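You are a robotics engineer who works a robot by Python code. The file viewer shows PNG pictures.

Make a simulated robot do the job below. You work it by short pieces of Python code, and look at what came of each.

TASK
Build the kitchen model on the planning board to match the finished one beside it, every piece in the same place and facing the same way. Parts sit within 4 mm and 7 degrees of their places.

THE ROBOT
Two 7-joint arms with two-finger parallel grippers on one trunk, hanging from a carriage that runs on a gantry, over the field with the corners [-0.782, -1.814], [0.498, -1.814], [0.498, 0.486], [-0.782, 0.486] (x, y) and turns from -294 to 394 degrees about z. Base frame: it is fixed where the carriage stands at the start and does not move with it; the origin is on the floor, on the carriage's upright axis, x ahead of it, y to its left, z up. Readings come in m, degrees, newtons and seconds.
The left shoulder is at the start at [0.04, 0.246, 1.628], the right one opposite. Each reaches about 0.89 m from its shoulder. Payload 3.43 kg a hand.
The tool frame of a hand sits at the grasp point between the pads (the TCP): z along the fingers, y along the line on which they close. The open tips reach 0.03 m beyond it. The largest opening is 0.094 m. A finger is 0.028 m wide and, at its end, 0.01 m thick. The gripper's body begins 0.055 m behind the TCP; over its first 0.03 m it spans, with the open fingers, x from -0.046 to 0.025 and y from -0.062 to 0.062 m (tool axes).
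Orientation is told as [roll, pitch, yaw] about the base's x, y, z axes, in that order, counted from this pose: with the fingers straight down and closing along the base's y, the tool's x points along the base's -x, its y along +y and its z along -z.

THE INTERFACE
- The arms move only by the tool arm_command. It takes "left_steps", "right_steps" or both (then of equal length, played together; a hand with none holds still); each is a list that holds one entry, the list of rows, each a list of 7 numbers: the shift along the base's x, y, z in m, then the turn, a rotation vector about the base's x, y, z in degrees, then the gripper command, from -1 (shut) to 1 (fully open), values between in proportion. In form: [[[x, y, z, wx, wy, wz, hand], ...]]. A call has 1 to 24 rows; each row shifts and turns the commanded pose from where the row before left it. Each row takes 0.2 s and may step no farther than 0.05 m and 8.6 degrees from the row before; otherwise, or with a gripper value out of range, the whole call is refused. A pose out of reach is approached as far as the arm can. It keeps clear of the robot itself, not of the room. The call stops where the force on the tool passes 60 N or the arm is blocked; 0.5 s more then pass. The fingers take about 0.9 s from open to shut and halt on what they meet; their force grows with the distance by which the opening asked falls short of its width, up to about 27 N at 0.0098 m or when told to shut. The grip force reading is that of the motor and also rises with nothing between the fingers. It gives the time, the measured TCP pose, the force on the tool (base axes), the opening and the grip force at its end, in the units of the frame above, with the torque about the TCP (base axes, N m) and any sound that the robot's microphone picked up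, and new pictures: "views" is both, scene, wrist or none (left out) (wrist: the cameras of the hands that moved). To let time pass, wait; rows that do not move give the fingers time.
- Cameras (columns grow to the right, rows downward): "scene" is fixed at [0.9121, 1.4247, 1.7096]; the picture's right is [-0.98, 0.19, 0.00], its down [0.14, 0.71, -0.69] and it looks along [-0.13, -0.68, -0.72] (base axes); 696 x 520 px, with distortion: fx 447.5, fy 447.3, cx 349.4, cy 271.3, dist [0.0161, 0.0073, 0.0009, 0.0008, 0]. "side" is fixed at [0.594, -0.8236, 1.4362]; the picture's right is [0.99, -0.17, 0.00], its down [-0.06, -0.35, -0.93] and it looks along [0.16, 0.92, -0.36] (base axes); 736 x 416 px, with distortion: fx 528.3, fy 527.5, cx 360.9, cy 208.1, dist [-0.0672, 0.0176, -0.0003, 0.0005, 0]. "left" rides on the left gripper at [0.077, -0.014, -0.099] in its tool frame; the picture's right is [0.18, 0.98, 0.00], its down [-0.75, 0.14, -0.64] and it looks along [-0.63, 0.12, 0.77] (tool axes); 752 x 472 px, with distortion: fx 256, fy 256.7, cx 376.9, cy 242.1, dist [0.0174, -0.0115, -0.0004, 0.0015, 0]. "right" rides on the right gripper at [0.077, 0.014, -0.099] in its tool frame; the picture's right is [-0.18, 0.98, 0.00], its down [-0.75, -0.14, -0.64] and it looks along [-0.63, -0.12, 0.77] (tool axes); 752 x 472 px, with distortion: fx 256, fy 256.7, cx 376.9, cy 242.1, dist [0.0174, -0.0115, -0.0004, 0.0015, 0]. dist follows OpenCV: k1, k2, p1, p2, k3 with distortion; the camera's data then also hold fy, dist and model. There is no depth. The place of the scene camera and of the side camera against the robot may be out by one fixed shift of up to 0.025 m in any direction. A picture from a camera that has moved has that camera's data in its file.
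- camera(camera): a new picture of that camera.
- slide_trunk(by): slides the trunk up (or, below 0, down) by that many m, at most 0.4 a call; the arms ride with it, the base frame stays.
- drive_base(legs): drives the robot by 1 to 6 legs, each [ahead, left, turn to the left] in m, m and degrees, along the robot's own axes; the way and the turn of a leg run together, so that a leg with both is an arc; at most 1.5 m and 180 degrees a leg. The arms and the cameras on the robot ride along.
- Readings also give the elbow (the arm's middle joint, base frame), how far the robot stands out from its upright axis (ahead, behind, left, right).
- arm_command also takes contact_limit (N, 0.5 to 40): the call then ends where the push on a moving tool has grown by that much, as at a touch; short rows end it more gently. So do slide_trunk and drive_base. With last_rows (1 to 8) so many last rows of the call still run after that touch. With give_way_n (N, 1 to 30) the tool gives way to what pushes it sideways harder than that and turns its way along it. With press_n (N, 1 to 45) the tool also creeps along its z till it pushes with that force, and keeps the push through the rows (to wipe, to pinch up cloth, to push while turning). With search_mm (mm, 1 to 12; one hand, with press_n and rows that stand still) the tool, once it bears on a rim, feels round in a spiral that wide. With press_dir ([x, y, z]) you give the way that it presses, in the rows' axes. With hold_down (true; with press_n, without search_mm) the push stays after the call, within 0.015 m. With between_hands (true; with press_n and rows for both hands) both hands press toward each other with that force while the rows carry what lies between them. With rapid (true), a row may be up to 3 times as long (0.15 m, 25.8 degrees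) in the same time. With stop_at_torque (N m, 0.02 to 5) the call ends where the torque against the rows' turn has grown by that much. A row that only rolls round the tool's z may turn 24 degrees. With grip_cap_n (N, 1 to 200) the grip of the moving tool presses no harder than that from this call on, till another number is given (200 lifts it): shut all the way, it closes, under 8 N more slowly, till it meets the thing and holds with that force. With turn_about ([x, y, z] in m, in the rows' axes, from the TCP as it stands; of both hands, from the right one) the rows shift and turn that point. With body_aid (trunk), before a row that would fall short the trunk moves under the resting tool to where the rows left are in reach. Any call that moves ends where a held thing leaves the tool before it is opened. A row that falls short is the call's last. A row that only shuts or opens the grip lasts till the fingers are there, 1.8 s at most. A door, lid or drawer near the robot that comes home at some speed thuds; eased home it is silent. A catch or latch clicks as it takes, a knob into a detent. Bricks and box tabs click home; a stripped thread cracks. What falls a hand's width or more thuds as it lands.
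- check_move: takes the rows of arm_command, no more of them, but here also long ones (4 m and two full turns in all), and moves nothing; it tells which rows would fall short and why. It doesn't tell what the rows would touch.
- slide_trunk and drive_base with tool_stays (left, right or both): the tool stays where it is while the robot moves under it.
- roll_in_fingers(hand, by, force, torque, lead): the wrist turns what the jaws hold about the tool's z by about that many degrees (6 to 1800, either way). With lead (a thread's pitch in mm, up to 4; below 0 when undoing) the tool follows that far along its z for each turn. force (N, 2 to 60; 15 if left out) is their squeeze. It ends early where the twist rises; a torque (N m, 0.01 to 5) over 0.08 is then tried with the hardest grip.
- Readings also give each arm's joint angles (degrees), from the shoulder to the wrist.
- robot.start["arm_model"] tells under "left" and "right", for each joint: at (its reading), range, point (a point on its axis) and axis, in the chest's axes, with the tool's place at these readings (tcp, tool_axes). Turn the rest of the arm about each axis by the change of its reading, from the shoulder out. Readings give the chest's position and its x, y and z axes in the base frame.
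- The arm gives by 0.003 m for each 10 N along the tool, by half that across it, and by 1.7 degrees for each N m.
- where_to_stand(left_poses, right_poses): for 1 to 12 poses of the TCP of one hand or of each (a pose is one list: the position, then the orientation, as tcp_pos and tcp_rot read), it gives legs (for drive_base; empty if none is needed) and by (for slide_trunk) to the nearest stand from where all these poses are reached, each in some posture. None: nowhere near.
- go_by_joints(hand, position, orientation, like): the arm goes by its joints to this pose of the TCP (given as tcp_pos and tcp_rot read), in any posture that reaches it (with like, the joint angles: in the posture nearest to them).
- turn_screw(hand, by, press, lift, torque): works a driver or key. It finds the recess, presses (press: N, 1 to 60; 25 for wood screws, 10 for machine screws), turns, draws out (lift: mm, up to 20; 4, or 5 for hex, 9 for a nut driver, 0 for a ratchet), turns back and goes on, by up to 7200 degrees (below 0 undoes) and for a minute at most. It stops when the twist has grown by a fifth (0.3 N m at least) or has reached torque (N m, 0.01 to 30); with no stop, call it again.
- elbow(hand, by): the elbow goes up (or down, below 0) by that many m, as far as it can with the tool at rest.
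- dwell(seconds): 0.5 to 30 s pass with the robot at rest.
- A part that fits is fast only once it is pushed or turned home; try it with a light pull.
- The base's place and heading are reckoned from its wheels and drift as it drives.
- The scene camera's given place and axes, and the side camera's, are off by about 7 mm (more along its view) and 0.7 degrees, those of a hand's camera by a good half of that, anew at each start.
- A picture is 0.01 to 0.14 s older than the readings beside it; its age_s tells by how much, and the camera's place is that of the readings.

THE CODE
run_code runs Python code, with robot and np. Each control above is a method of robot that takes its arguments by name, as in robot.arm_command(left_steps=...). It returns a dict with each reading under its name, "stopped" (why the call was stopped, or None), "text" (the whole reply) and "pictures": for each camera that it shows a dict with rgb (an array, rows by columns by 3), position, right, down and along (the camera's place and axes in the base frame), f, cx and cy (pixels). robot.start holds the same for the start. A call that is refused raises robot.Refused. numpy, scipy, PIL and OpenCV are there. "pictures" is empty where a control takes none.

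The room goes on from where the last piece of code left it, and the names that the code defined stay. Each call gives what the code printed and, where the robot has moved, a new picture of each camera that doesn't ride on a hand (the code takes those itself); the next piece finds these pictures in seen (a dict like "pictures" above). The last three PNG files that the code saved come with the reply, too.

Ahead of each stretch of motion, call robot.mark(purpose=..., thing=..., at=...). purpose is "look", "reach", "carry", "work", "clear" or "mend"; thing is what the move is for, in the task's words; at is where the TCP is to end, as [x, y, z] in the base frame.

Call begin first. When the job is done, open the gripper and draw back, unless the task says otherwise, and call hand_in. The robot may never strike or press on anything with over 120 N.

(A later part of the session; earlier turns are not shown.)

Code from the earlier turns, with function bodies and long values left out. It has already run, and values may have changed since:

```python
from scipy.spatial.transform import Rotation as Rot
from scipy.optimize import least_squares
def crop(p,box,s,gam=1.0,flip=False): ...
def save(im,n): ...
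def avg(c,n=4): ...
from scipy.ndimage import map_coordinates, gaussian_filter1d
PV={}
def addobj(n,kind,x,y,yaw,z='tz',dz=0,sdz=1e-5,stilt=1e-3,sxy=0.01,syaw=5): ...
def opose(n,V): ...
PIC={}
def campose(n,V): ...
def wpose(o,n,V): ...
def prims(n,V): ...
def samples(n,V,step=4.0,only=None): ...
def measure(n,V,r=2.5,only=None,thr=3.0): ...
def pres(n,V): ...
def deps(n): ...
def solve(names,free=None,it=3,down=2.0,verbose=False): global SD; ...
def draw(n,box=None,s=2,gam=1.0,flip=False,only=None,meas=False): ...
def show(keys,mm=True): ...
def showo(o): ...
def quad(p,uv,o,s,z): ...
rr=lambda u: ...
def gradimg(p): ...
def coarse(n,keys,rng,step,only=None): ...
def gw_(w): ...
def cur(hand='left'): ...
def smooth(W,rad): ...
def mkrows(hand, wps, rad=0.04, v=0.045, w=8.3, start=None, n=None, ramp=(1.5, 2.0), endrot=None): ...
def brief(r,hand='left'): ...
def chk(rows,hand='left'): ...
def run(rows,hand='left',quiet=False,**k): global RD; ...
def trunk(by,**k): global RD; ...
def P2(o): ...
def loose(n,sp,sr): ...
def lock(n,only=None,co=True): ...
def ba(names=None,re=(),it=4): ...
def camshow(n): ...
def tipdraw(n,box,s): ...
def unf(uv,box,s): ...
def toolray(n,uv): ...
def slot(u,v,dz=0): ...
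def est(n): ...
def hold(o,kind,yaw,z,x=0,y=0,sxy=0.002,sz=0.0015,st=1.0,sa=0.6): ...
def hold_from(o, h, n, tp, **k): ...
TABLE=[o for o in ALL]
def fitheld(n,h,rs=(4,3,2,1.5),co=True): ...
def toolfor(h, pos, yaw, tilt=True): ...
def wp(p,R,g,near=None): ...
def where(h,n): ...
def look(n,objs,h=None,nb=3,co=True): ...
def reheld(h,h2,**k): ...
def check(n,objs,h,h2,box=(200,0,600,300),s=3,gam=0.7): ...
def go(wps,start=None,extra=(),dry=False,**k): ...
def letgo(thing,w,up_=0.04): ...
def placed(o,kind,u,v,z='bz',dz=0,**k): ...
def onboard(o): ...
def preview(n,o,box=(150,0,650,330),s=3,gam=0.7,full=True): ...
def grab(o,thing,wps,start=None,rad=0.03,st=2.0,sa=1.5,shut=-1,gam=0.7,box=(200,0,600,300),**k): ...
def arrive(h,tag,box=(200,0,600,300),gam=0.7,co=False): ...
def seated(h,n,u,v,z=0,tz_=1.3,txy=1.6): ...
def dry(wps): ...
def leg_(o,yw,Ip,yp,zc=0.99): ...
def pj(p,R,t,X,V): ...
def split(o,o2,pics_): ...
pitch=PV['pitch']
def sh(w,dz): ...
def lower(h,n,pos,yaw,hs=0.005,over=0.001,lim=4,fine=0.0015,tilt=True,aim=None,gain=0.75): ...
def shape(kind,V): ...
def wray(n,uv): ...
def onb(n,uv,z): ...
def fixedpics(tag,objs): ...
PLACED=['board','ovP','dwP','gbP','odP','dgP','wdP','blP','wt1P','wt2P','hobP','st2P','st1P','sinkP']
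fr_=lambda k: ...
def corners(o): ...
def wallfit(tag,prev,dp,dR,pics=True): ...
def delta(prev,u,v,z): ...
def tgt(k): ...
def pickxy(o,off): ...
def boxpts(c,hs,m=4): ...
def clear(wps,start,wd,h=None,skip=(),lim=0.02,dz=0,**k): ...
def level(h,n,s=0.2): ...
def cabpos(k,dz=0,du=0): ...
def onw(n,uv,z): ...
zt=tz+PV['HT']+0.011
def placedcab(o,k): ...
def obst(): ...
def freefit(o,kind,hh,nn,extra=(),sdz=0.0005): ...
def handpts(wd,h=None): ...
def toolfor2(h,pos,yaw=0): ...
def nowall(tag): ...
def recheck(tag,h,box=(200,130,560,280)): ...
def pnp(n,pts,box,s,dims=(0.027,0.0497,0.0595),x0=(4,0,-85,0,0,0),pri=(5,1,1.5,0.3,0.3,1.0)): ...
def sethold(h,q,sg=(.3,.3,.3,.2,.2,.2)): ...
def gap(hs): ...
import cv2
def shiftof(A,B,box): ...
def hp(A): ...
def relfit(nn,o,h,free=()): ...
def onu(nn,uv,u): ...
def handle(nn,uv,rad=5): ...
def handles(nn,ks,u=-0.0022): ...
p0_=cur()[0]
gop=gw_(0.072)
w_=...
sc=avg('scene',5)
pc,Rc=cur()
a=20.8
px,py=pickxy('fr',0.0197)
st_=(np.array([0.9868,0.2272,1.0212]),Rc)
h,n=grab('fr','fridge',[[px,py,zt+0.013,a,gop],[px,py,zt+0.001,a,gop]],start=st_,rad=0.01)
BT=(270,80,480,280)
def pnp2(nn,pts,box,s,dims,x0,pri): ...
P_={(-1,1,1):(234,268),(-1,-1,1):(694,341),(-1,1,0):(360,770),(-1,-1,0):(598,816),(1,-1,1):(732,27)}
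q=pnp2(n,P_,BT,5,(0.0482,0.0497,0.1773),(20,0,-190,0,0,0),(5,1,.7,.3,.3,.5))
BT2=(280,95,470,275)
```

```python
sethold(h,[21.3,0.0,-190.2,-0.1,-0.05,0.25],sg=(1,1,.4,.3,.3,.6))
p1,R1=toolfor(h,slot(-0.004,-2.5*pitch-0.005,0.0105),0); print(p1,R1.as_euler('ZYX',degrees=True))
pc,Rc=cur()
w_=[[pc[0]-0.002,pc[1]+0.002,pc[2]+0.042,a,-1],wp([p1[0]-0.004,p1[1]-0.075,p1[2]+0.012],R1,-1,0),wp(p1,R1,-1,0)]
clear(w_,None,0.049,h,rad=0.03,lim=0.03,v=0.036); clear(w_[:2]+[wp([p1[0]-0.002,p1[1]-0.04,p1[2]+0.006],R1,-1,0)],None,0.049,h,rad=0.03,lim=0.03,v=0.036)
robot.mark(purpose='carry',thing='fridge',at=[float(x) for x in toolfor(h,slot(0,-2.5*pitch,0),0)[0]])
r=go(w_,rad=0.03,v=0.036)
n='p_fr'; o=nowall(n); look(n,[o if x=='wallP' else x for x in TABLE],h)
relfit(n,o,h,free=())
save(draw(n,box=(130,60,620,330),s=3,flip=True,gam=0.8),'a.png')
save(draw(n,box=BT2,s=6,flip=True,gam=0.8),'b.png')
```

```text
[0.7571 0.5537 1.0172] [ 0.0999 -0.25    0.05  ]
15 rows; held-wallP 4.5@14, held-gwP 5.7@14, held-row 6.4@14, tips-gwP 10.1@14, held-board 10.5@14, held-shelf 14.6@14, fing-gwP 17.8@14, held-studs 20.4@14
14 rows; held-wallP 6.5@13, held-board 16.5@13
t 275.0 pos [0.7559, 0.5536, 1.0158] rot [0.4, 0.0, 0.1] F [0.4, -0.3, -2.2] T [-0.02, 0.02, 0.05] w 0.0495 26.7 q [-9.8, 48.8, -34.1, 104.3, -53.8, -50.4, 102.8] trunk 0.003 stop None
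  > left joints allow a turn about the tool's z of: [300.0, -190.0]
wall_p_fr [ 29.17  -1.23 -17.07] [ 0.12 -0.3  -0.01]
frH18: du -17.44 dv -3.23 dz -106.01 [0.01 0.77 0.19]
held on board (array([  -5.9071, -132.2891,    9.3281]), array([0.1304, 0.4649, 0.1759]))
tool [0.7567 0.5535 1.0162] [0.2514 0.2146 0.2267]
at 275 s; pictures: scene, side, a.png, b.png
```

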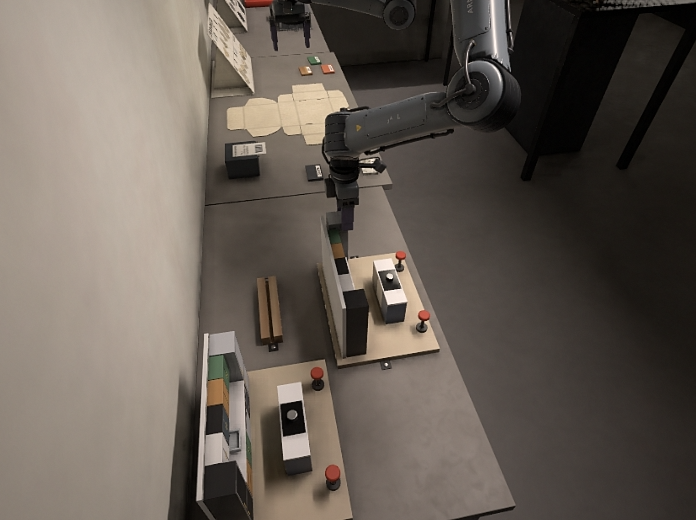

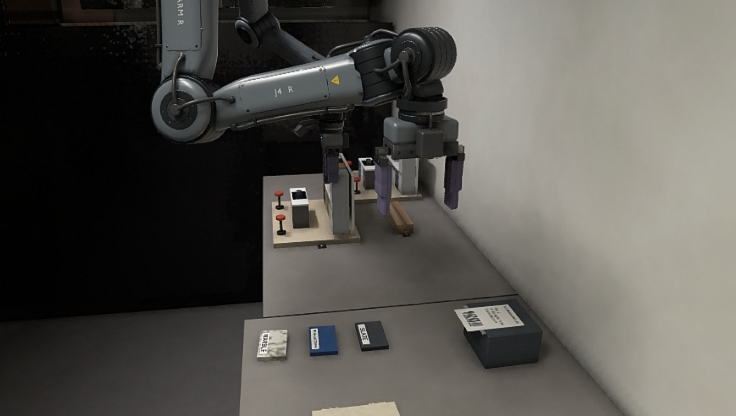

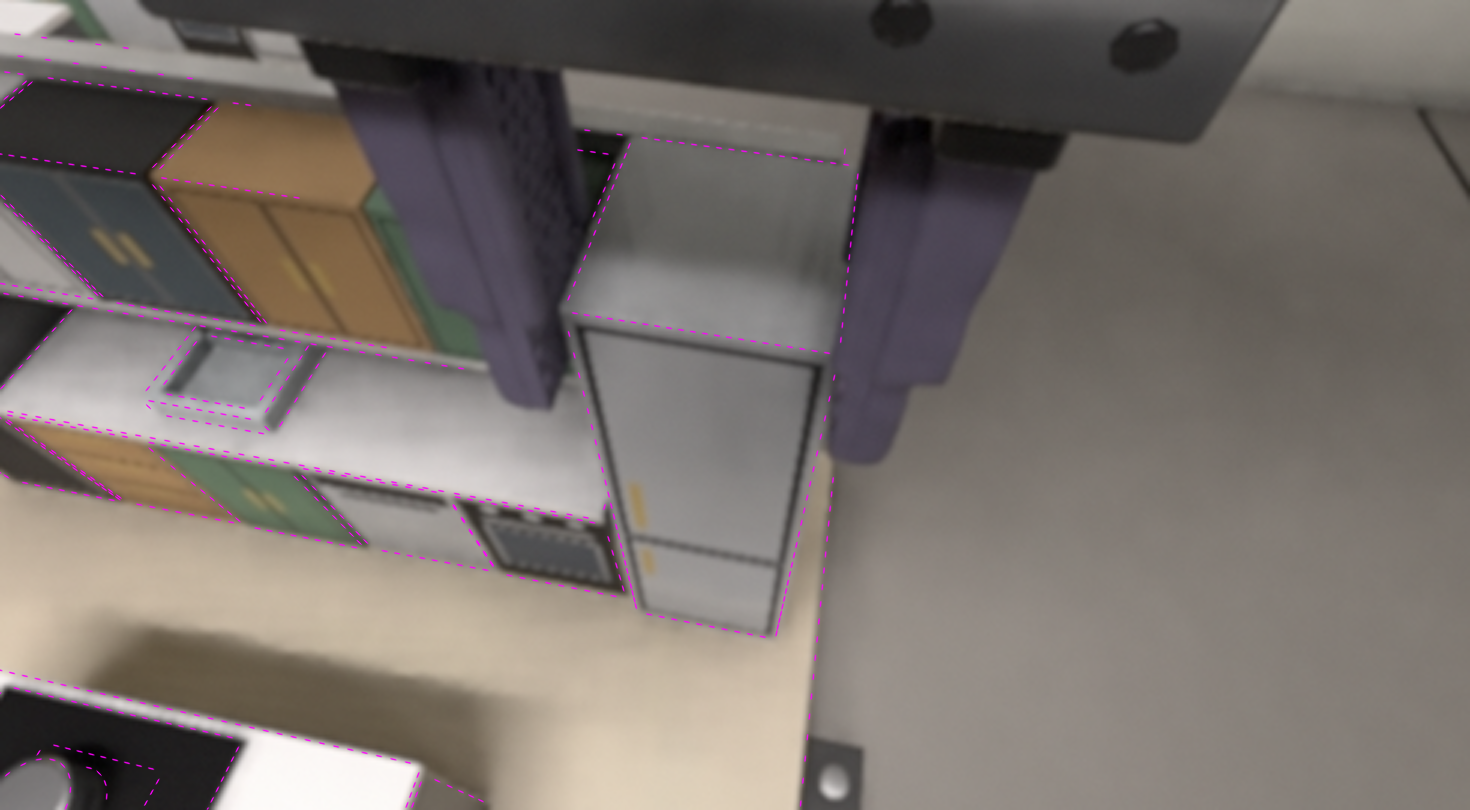

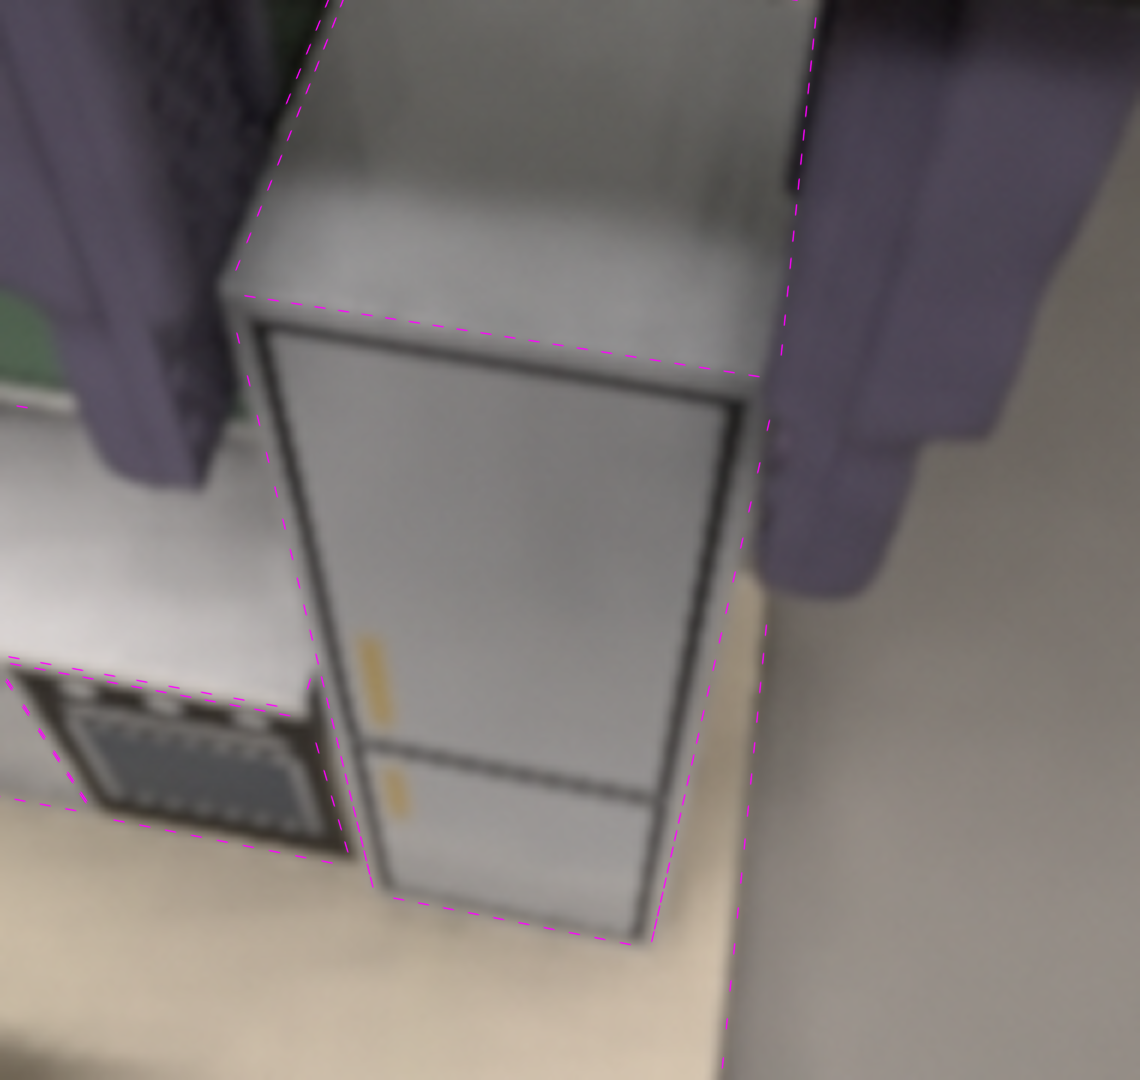

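```python
def ridge(nn,pA,pB,box,s,m=14,dark=True):
    A=cv2.cvtColor(PIC[nn]['rgb'].astype(np.float32),cv2.COLOR_RGB2GRAY); a_=unf(pA,box,s); b_=unf(pB,box,s); t=(b_-a_)/np.linalg.norm(b_-a_); nr=np.array([-t[1],t[0]]); out=[]
    for f in np.linspace(0.08,0.92,m):
        c=a_+f*(b_-a_); ss=np.linspace(-2.2,2.2,45); pr=np.mean([map_coordinates(A,[c[1]+ss*nr[1]+k*t[1],c[0]+ss*nr[0]+k*t[0]],order=3) for k in(-1,0,1)],0)
        out.append(c+ss[np.argmin(pr)]*nr)
    return np.array(out)
def seams(nn,h):
    Rh_,th_=wpose(h,nn,PV); res=[]
    for pA,pB in(((258,322),(388,890)),((738,403),(640,938))):
        X=[]
        for uv in ridge(nn,pA,pB,BT2,6):
            C,d=wray(nn,uv); C=Rh_.T@(C-th_); d=Rh_.T@d; X.append(C+d*(-0.0241-C[0])/d[0])
        X=np.array(X)*1000; k=np.polyfit(X[:,2],X[:,1],1); res.append(k)
    c=(res[0]+res[1])/2; print('seams at foot',round(res[0][1],2),round(res[1][1],2),'top',round(np.polyval(res[0],177),2),round(np.polyval(res[1],177),2),'-> centre foot %.2f top %.2f'%(c[1],np.polyval(c,177)))
    return c
c_=seams(n,h)
PV[h+'.y']+=c_[1]/1000; PV[h+'.rx']-=np.degrees(c_[0]); seams(n,h); showo(h); print(where(h,n))
Rw_,tw_=wpose(h,n,PV); e=Rot.from_matrix(Rw_).as_euler('xyz',degrees=True)
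addobj('frQ','tall',tw_[0],tw_[1],e[2],z='tz',dz=tw_[2]-PV['tz'],sdz=0.0005,stilt=0.5,sxy=0.002,syaw=1); PV['frQ.rx']=e[0]; PV['frQ.ry']=e[1]
ns=fixedpics('frQ',PLACED+['wallP','paP','frQ'])
save(draw(ns[1],(318,150,368,250),11,gam=0.7),'c.png')
# the stud itself, from earlier pictures
save(draw('q_gw',box=(255,105,325,155),s=14,flip=False,gam=0.9),'a.png')
print(ns)
```

```text
seams at foot 21.75 -21.93 top 22.32 -21.54 -> centre foot -0.09 top 0.39
seams at foot 21.84 -21.84 top 21.93 -21.93 -> centre foot -0.00 top -0.00
frH18.x=21.30 frH18.y=-0.09 frH18.z=-190.20 frH18.a=-0.10 frH18.rx=-0.20 frH18.ry=0.25
(array([  -5.9068, -132.3777,    9.3277]), array([0.1301, 0.4646, 0.0221]))
['sc_frQ', 'si_frQ']
at 275 s; pictures: c.png, a.png
```

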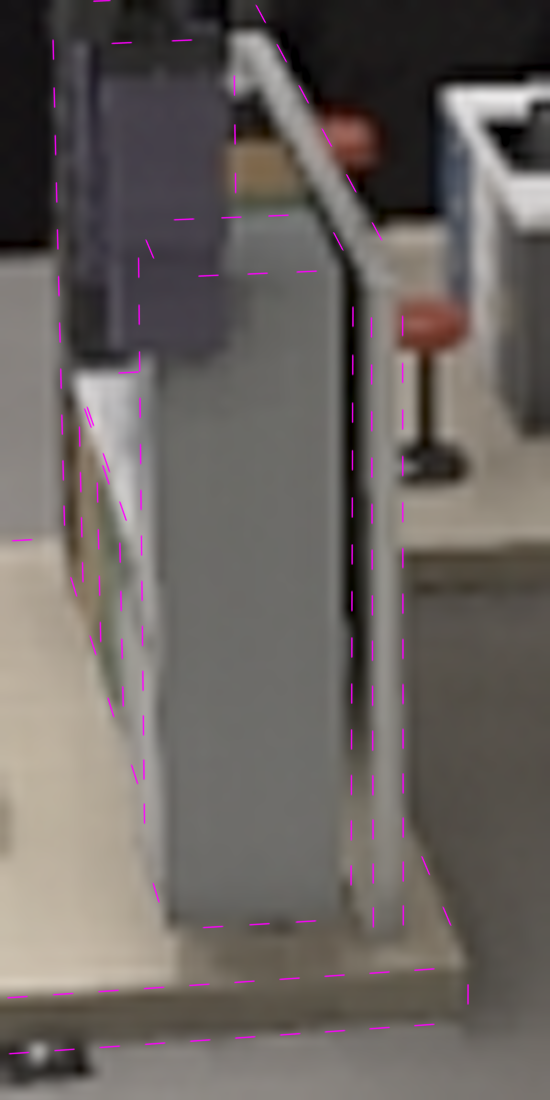

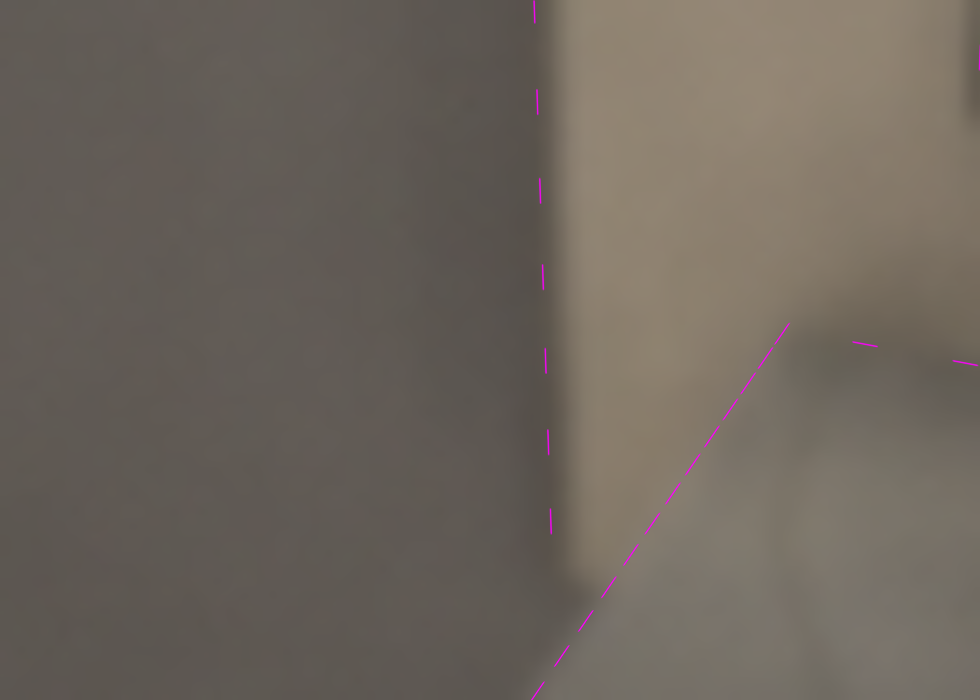

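```python
A=cv2.cvtColor(PIC[ns[1]]['rgb'].astype(np.float32),cv2.COLOR_RGB2GRAY)
Rc_,C=campose(ns[1],PV); Rw_,tw_=opose('frQ',PV)
def prof(z0,z1,Rw_=Rw_,tw_=tw_):
    xs=np.arange(-40,50.1,0.5); P=[]
    for z_ in np.linspace(z0,z1,25):
        X=(Rw_@np.array([xs/1000,np.full_like(xs,-0.02485),np.full_like(xs,z_)])).T+tw_
        u_=pj(PIC[ns[1]],Rc_,C,X,PV); u_=u_[0] if isinstance(u_,tuple) else u_
        P.append(map_coordinates(A,[u_[:,1],u_[:,0]],order=3))
    return xs,np.mean(P,0)
for z0,z1 in((0.005,0.04),(0.05,0.09),(0.10,0.14)):
    xs,P=prof(z0,z1); G=np.gradient(P)
    ex=[(float(xs[i]),round(float(G[i]),1)) for i in range(1,len(G)-1) if abs(G[i])>abs(G[i-1]) and abs(G[i])>=abs(G[i+1]) and abs(G[i])>0.9]
    print(z0,ex)
for nn in('p_gw','q_gw','a_gw'):
    sv=dict(PV)
    measure(nn,PV,1.5)
print(onb('p_gw',unf((758,628),(180,0,600,330),3),0.0035),onb('p_gw',unf((828,638),(180,0,600,330),3),0.0035))
save(draw('q_gw',box=(285,85,345,130),s=16,flip=False,gam=0.9),'a.png')
save(draw('a_gw',box=(560,180,630,230),s=14,flip=False,gam=0.9),'b.png')
```

```text
0.005 [(-33.0, -1.5), (-25.0, -7.9), (-21.0, 1.9), (23.5, 0.9), (30.0, 2.8), (38.0, -4.2), (45.0, -1.3)]
0.05 [(-35.5, 3.9), (-30.5, 2.0), (-27.0, -7.5), (17.5, 2.0), (22.0, -8.5), (29.5, 11.5), (36.0, -6.3)]
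0.1 [(-36.0, 4.7), (-32.0, -4.2), (-26.5, -8.4), (-23.0, 2.1), (17.5, 3.7), (21.0, -14.0), (28.5, 9.9), (33.5, -2.1), (40.5, -5.7), (45.5, 3.8)]
[   4.9  -115.37    3.5 ] [   6.03 -139.76    3.5 ]
at 275 s; pictures: a.png, b.png
```

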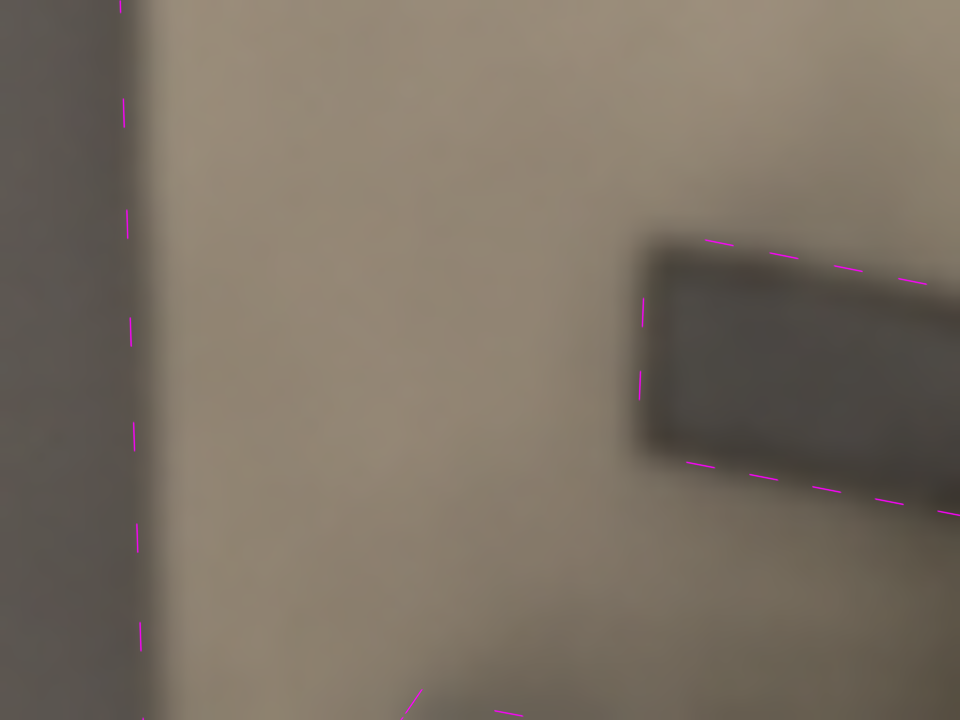

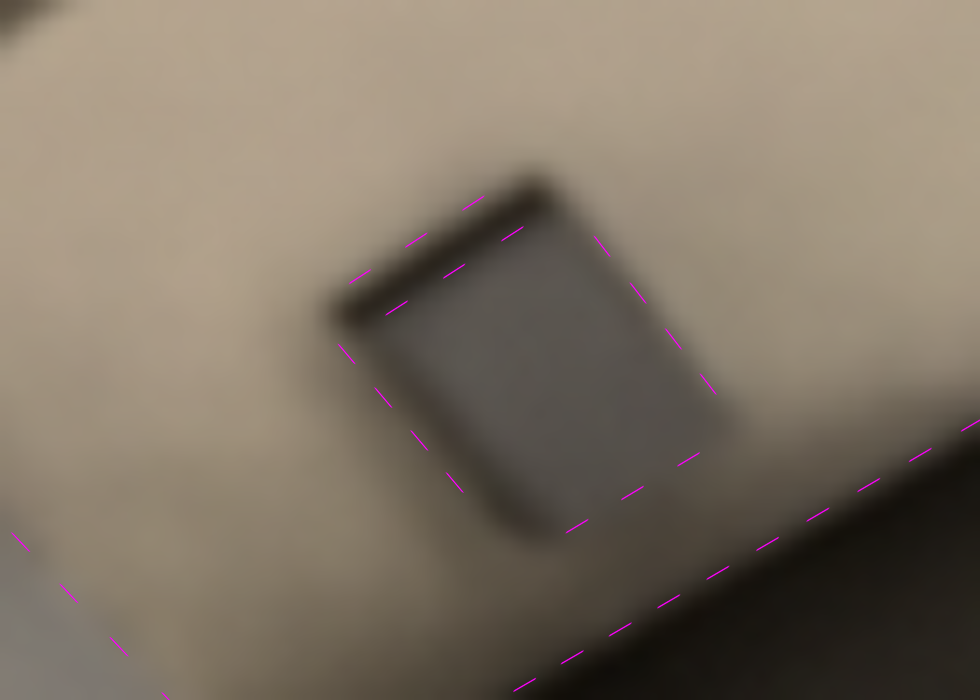

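```python
r=lower(h,n,slot(-0.0003,-0.1276,0),0,hs=0.0058,over=0.0015,lim=3.2,aim=(p1,R1))
n2='q_fr'; o=nowall(n2); look(n2,[o if x=='wallP' else x for x in TABLE],h)
relfit(n2,o,h,free=()); seams(n2,h)
save(draw(n2,box=(130,60,620,330),s=3,flip=True,gam=0.8),'a.png')
save(draw(n2,box=BT2,s=6,flip=True,gam=0.8),'b.png')
```

```text
correction [ 3.9702  4.8686 -3.7006] [ 0.0223 -0.3484 -0.1138] seat z 1.0067 rows 7
t 277.2 pos [0.7602, 0.5589, 1.0075] rot [0.2, -0.6, 0.1] F [0.3, -0.8, -2.1] T [-0.04, 0.03, 0.02] w 0.0495 27.9 q [-9.7, 48.8, -34.6, 102.4, -51.0, -49.3, 99.9] trunk 0.004 stop stopped in row 7 (left hand): the force on the tool changed by as much as was asked; the commanded pose now lies on the row's line, as far along as the tool got
  > left joints allow a turn about the tool's z of: [300.0, -190.0]
  > stopped in row 7 (left hand): the force on the tool changed by as much as was asked; the commanded pose now lies on the row's line, as far along as the tool got
wall_q_fr [ 29.24  -1.47 -17.02] [ 0.03 -0.38  0.02]
frH18: du -11.12 dv 1.84 dz -115.62 [0.07 0.41 0.06]
held on board (array([   0.3032, -127.4201,   -0.3013]), array([0.0955, 0.0388, 0.0786]))
tool [0.7615 0.5583 1.0064] [ 0.2165 -0.2113  0.2824]
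seams at foot 21.76 -21.78 top 21.93 -21.95 -> centre foot -0.01 top -0.01
at 277 s; pictures: scene, side, a.png, b.png
```

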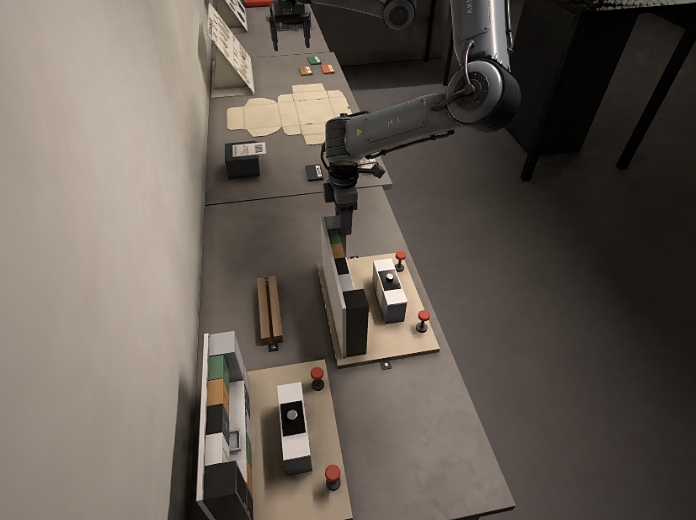

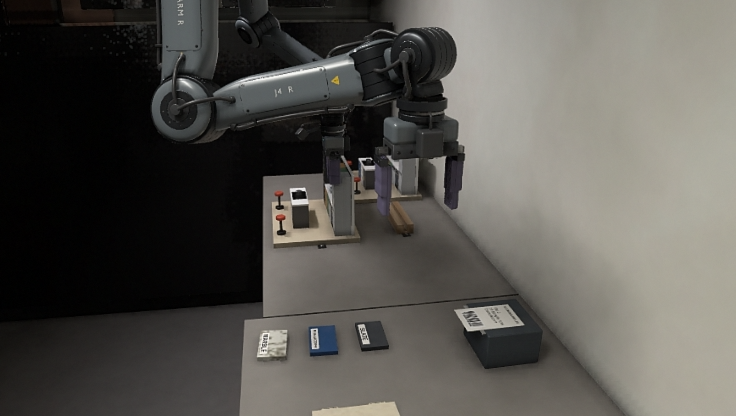

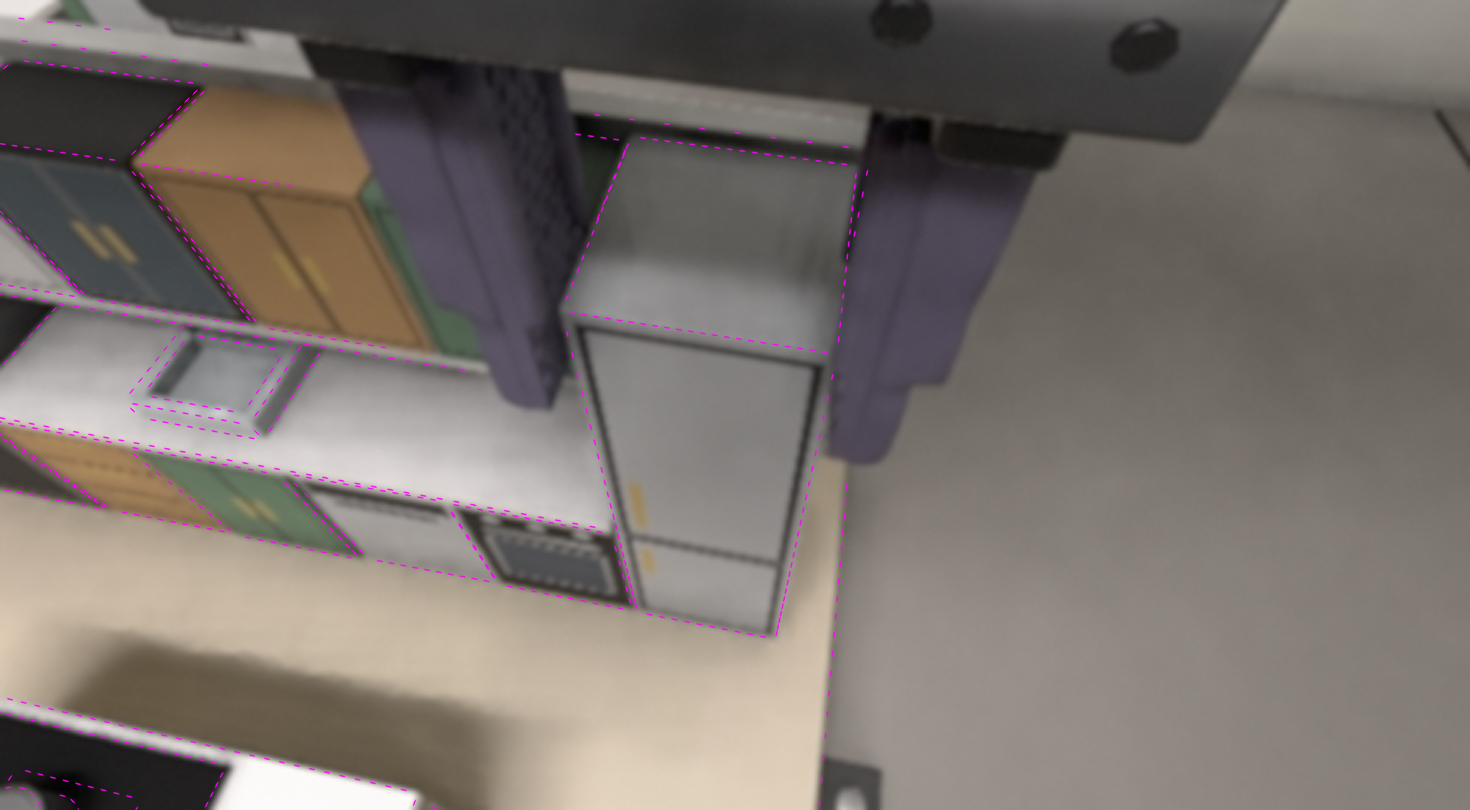

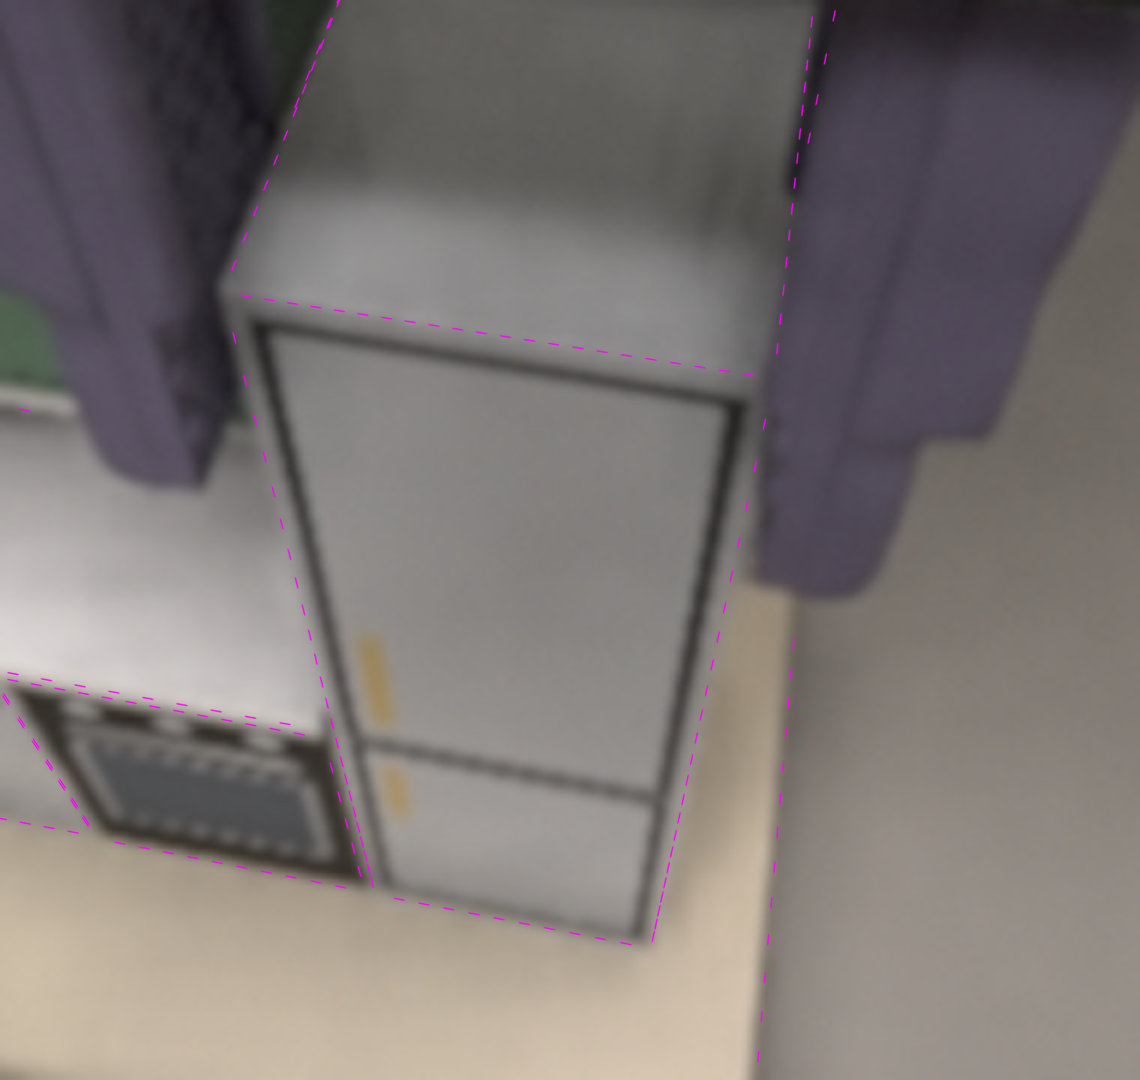

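```python
p0_=cur()[0]
for end in([0.66,0.62,1.05,0,1,0],[0.68,0.64,1.06,0,1,-10],[0.66,0.64,1.06,0,1,-15],[0.64,0.66,1.05,0,1,-20]):
    w_=[[p0_[0]-0.012,p0_[1],1.045,0,gw_(0.068)],end]
    out=mkrows('left',w_,rad=0.02); rows=out[0] if isinstance(out,tuple) else out
    print(end,chk(rows)['text'])
```

```text
[0.66, 0.62, 1.05, 0, 1, 0] every row is in reach
[0.68, 0.64, 1.06, 0, 1, -10] every row is in reach
[0.66, 0.64, 1.06, 0, 1, -15] every row is in reach
[0.64, 0.66, 1.05, 0, 1, -20] every row is in reach
at 277 s; pictures: scene, side
```

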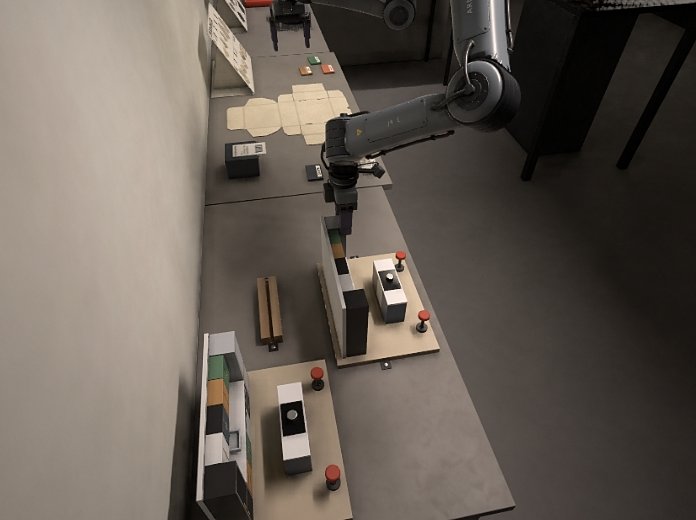

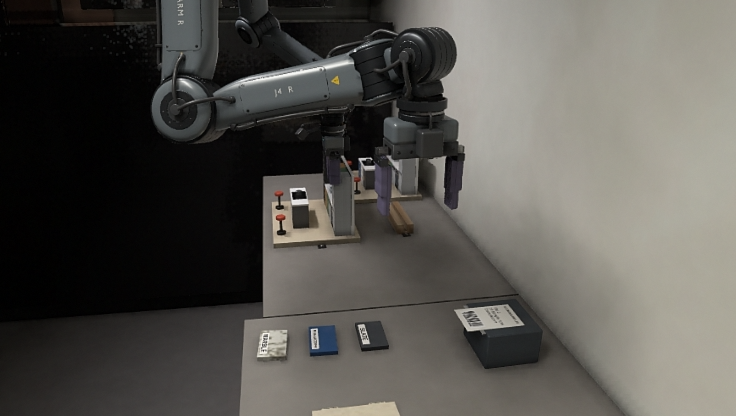

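```python
end=[0.63,0.68,1.055,0,1,-10]
w_=[[p0_[0]-0.012,p0_[1],1.045,0,gw_(0.068)],end]
out=mkrows('left',w_,rad=0.02); rows=out[0] if isinstance(out,tuple) else out
t_=chk(rows)['text']; print(t_); assert 'every row' in t_
robot.mark(purpose='clear',thing='fridge',at=end[:3])
r=run([[0,0,0,0,0,0,gw_(0.068)]],quiet=True)
r=go(w_,rad=0.02)
placed('frP','tall',0.0,-2.5*pitch)
n='fin'; look(n,TABLE)
save(draw(n,box=(0,0,752,472),s=2,flip=True,gam=0.8),'a.png')
from PIL import Image
Image.fromarray(np.clip(PIC[n]['rgb'],0,255).astype(np.uint8)[::-1,::-1]).resize((1504,944),Image.LANCZOS).save('b.png')
sc=avg('scene',5); save(crop(sc,(190,195,450,520),4,gam=0.7),'c.png')
```

```text
every row is in reach
t 279.8 pos [0.6293, 0.6818, 1.053] rot [-0.2, -9.8, -0.3] F [-0.1, -0.3, -0.9] T [0.01, 0.02, 0.0] w 0.0924 0.1 q [-48.1, 80.3, -36.0, 117.7, 5.2, -33.6, 84.8] trunk 0.004 stop None
  > left joints allow a turn about the tool's z of: [260.0, -90.0]
at 280 s; pictures: scene, side, a.png, b.png, c.png
```

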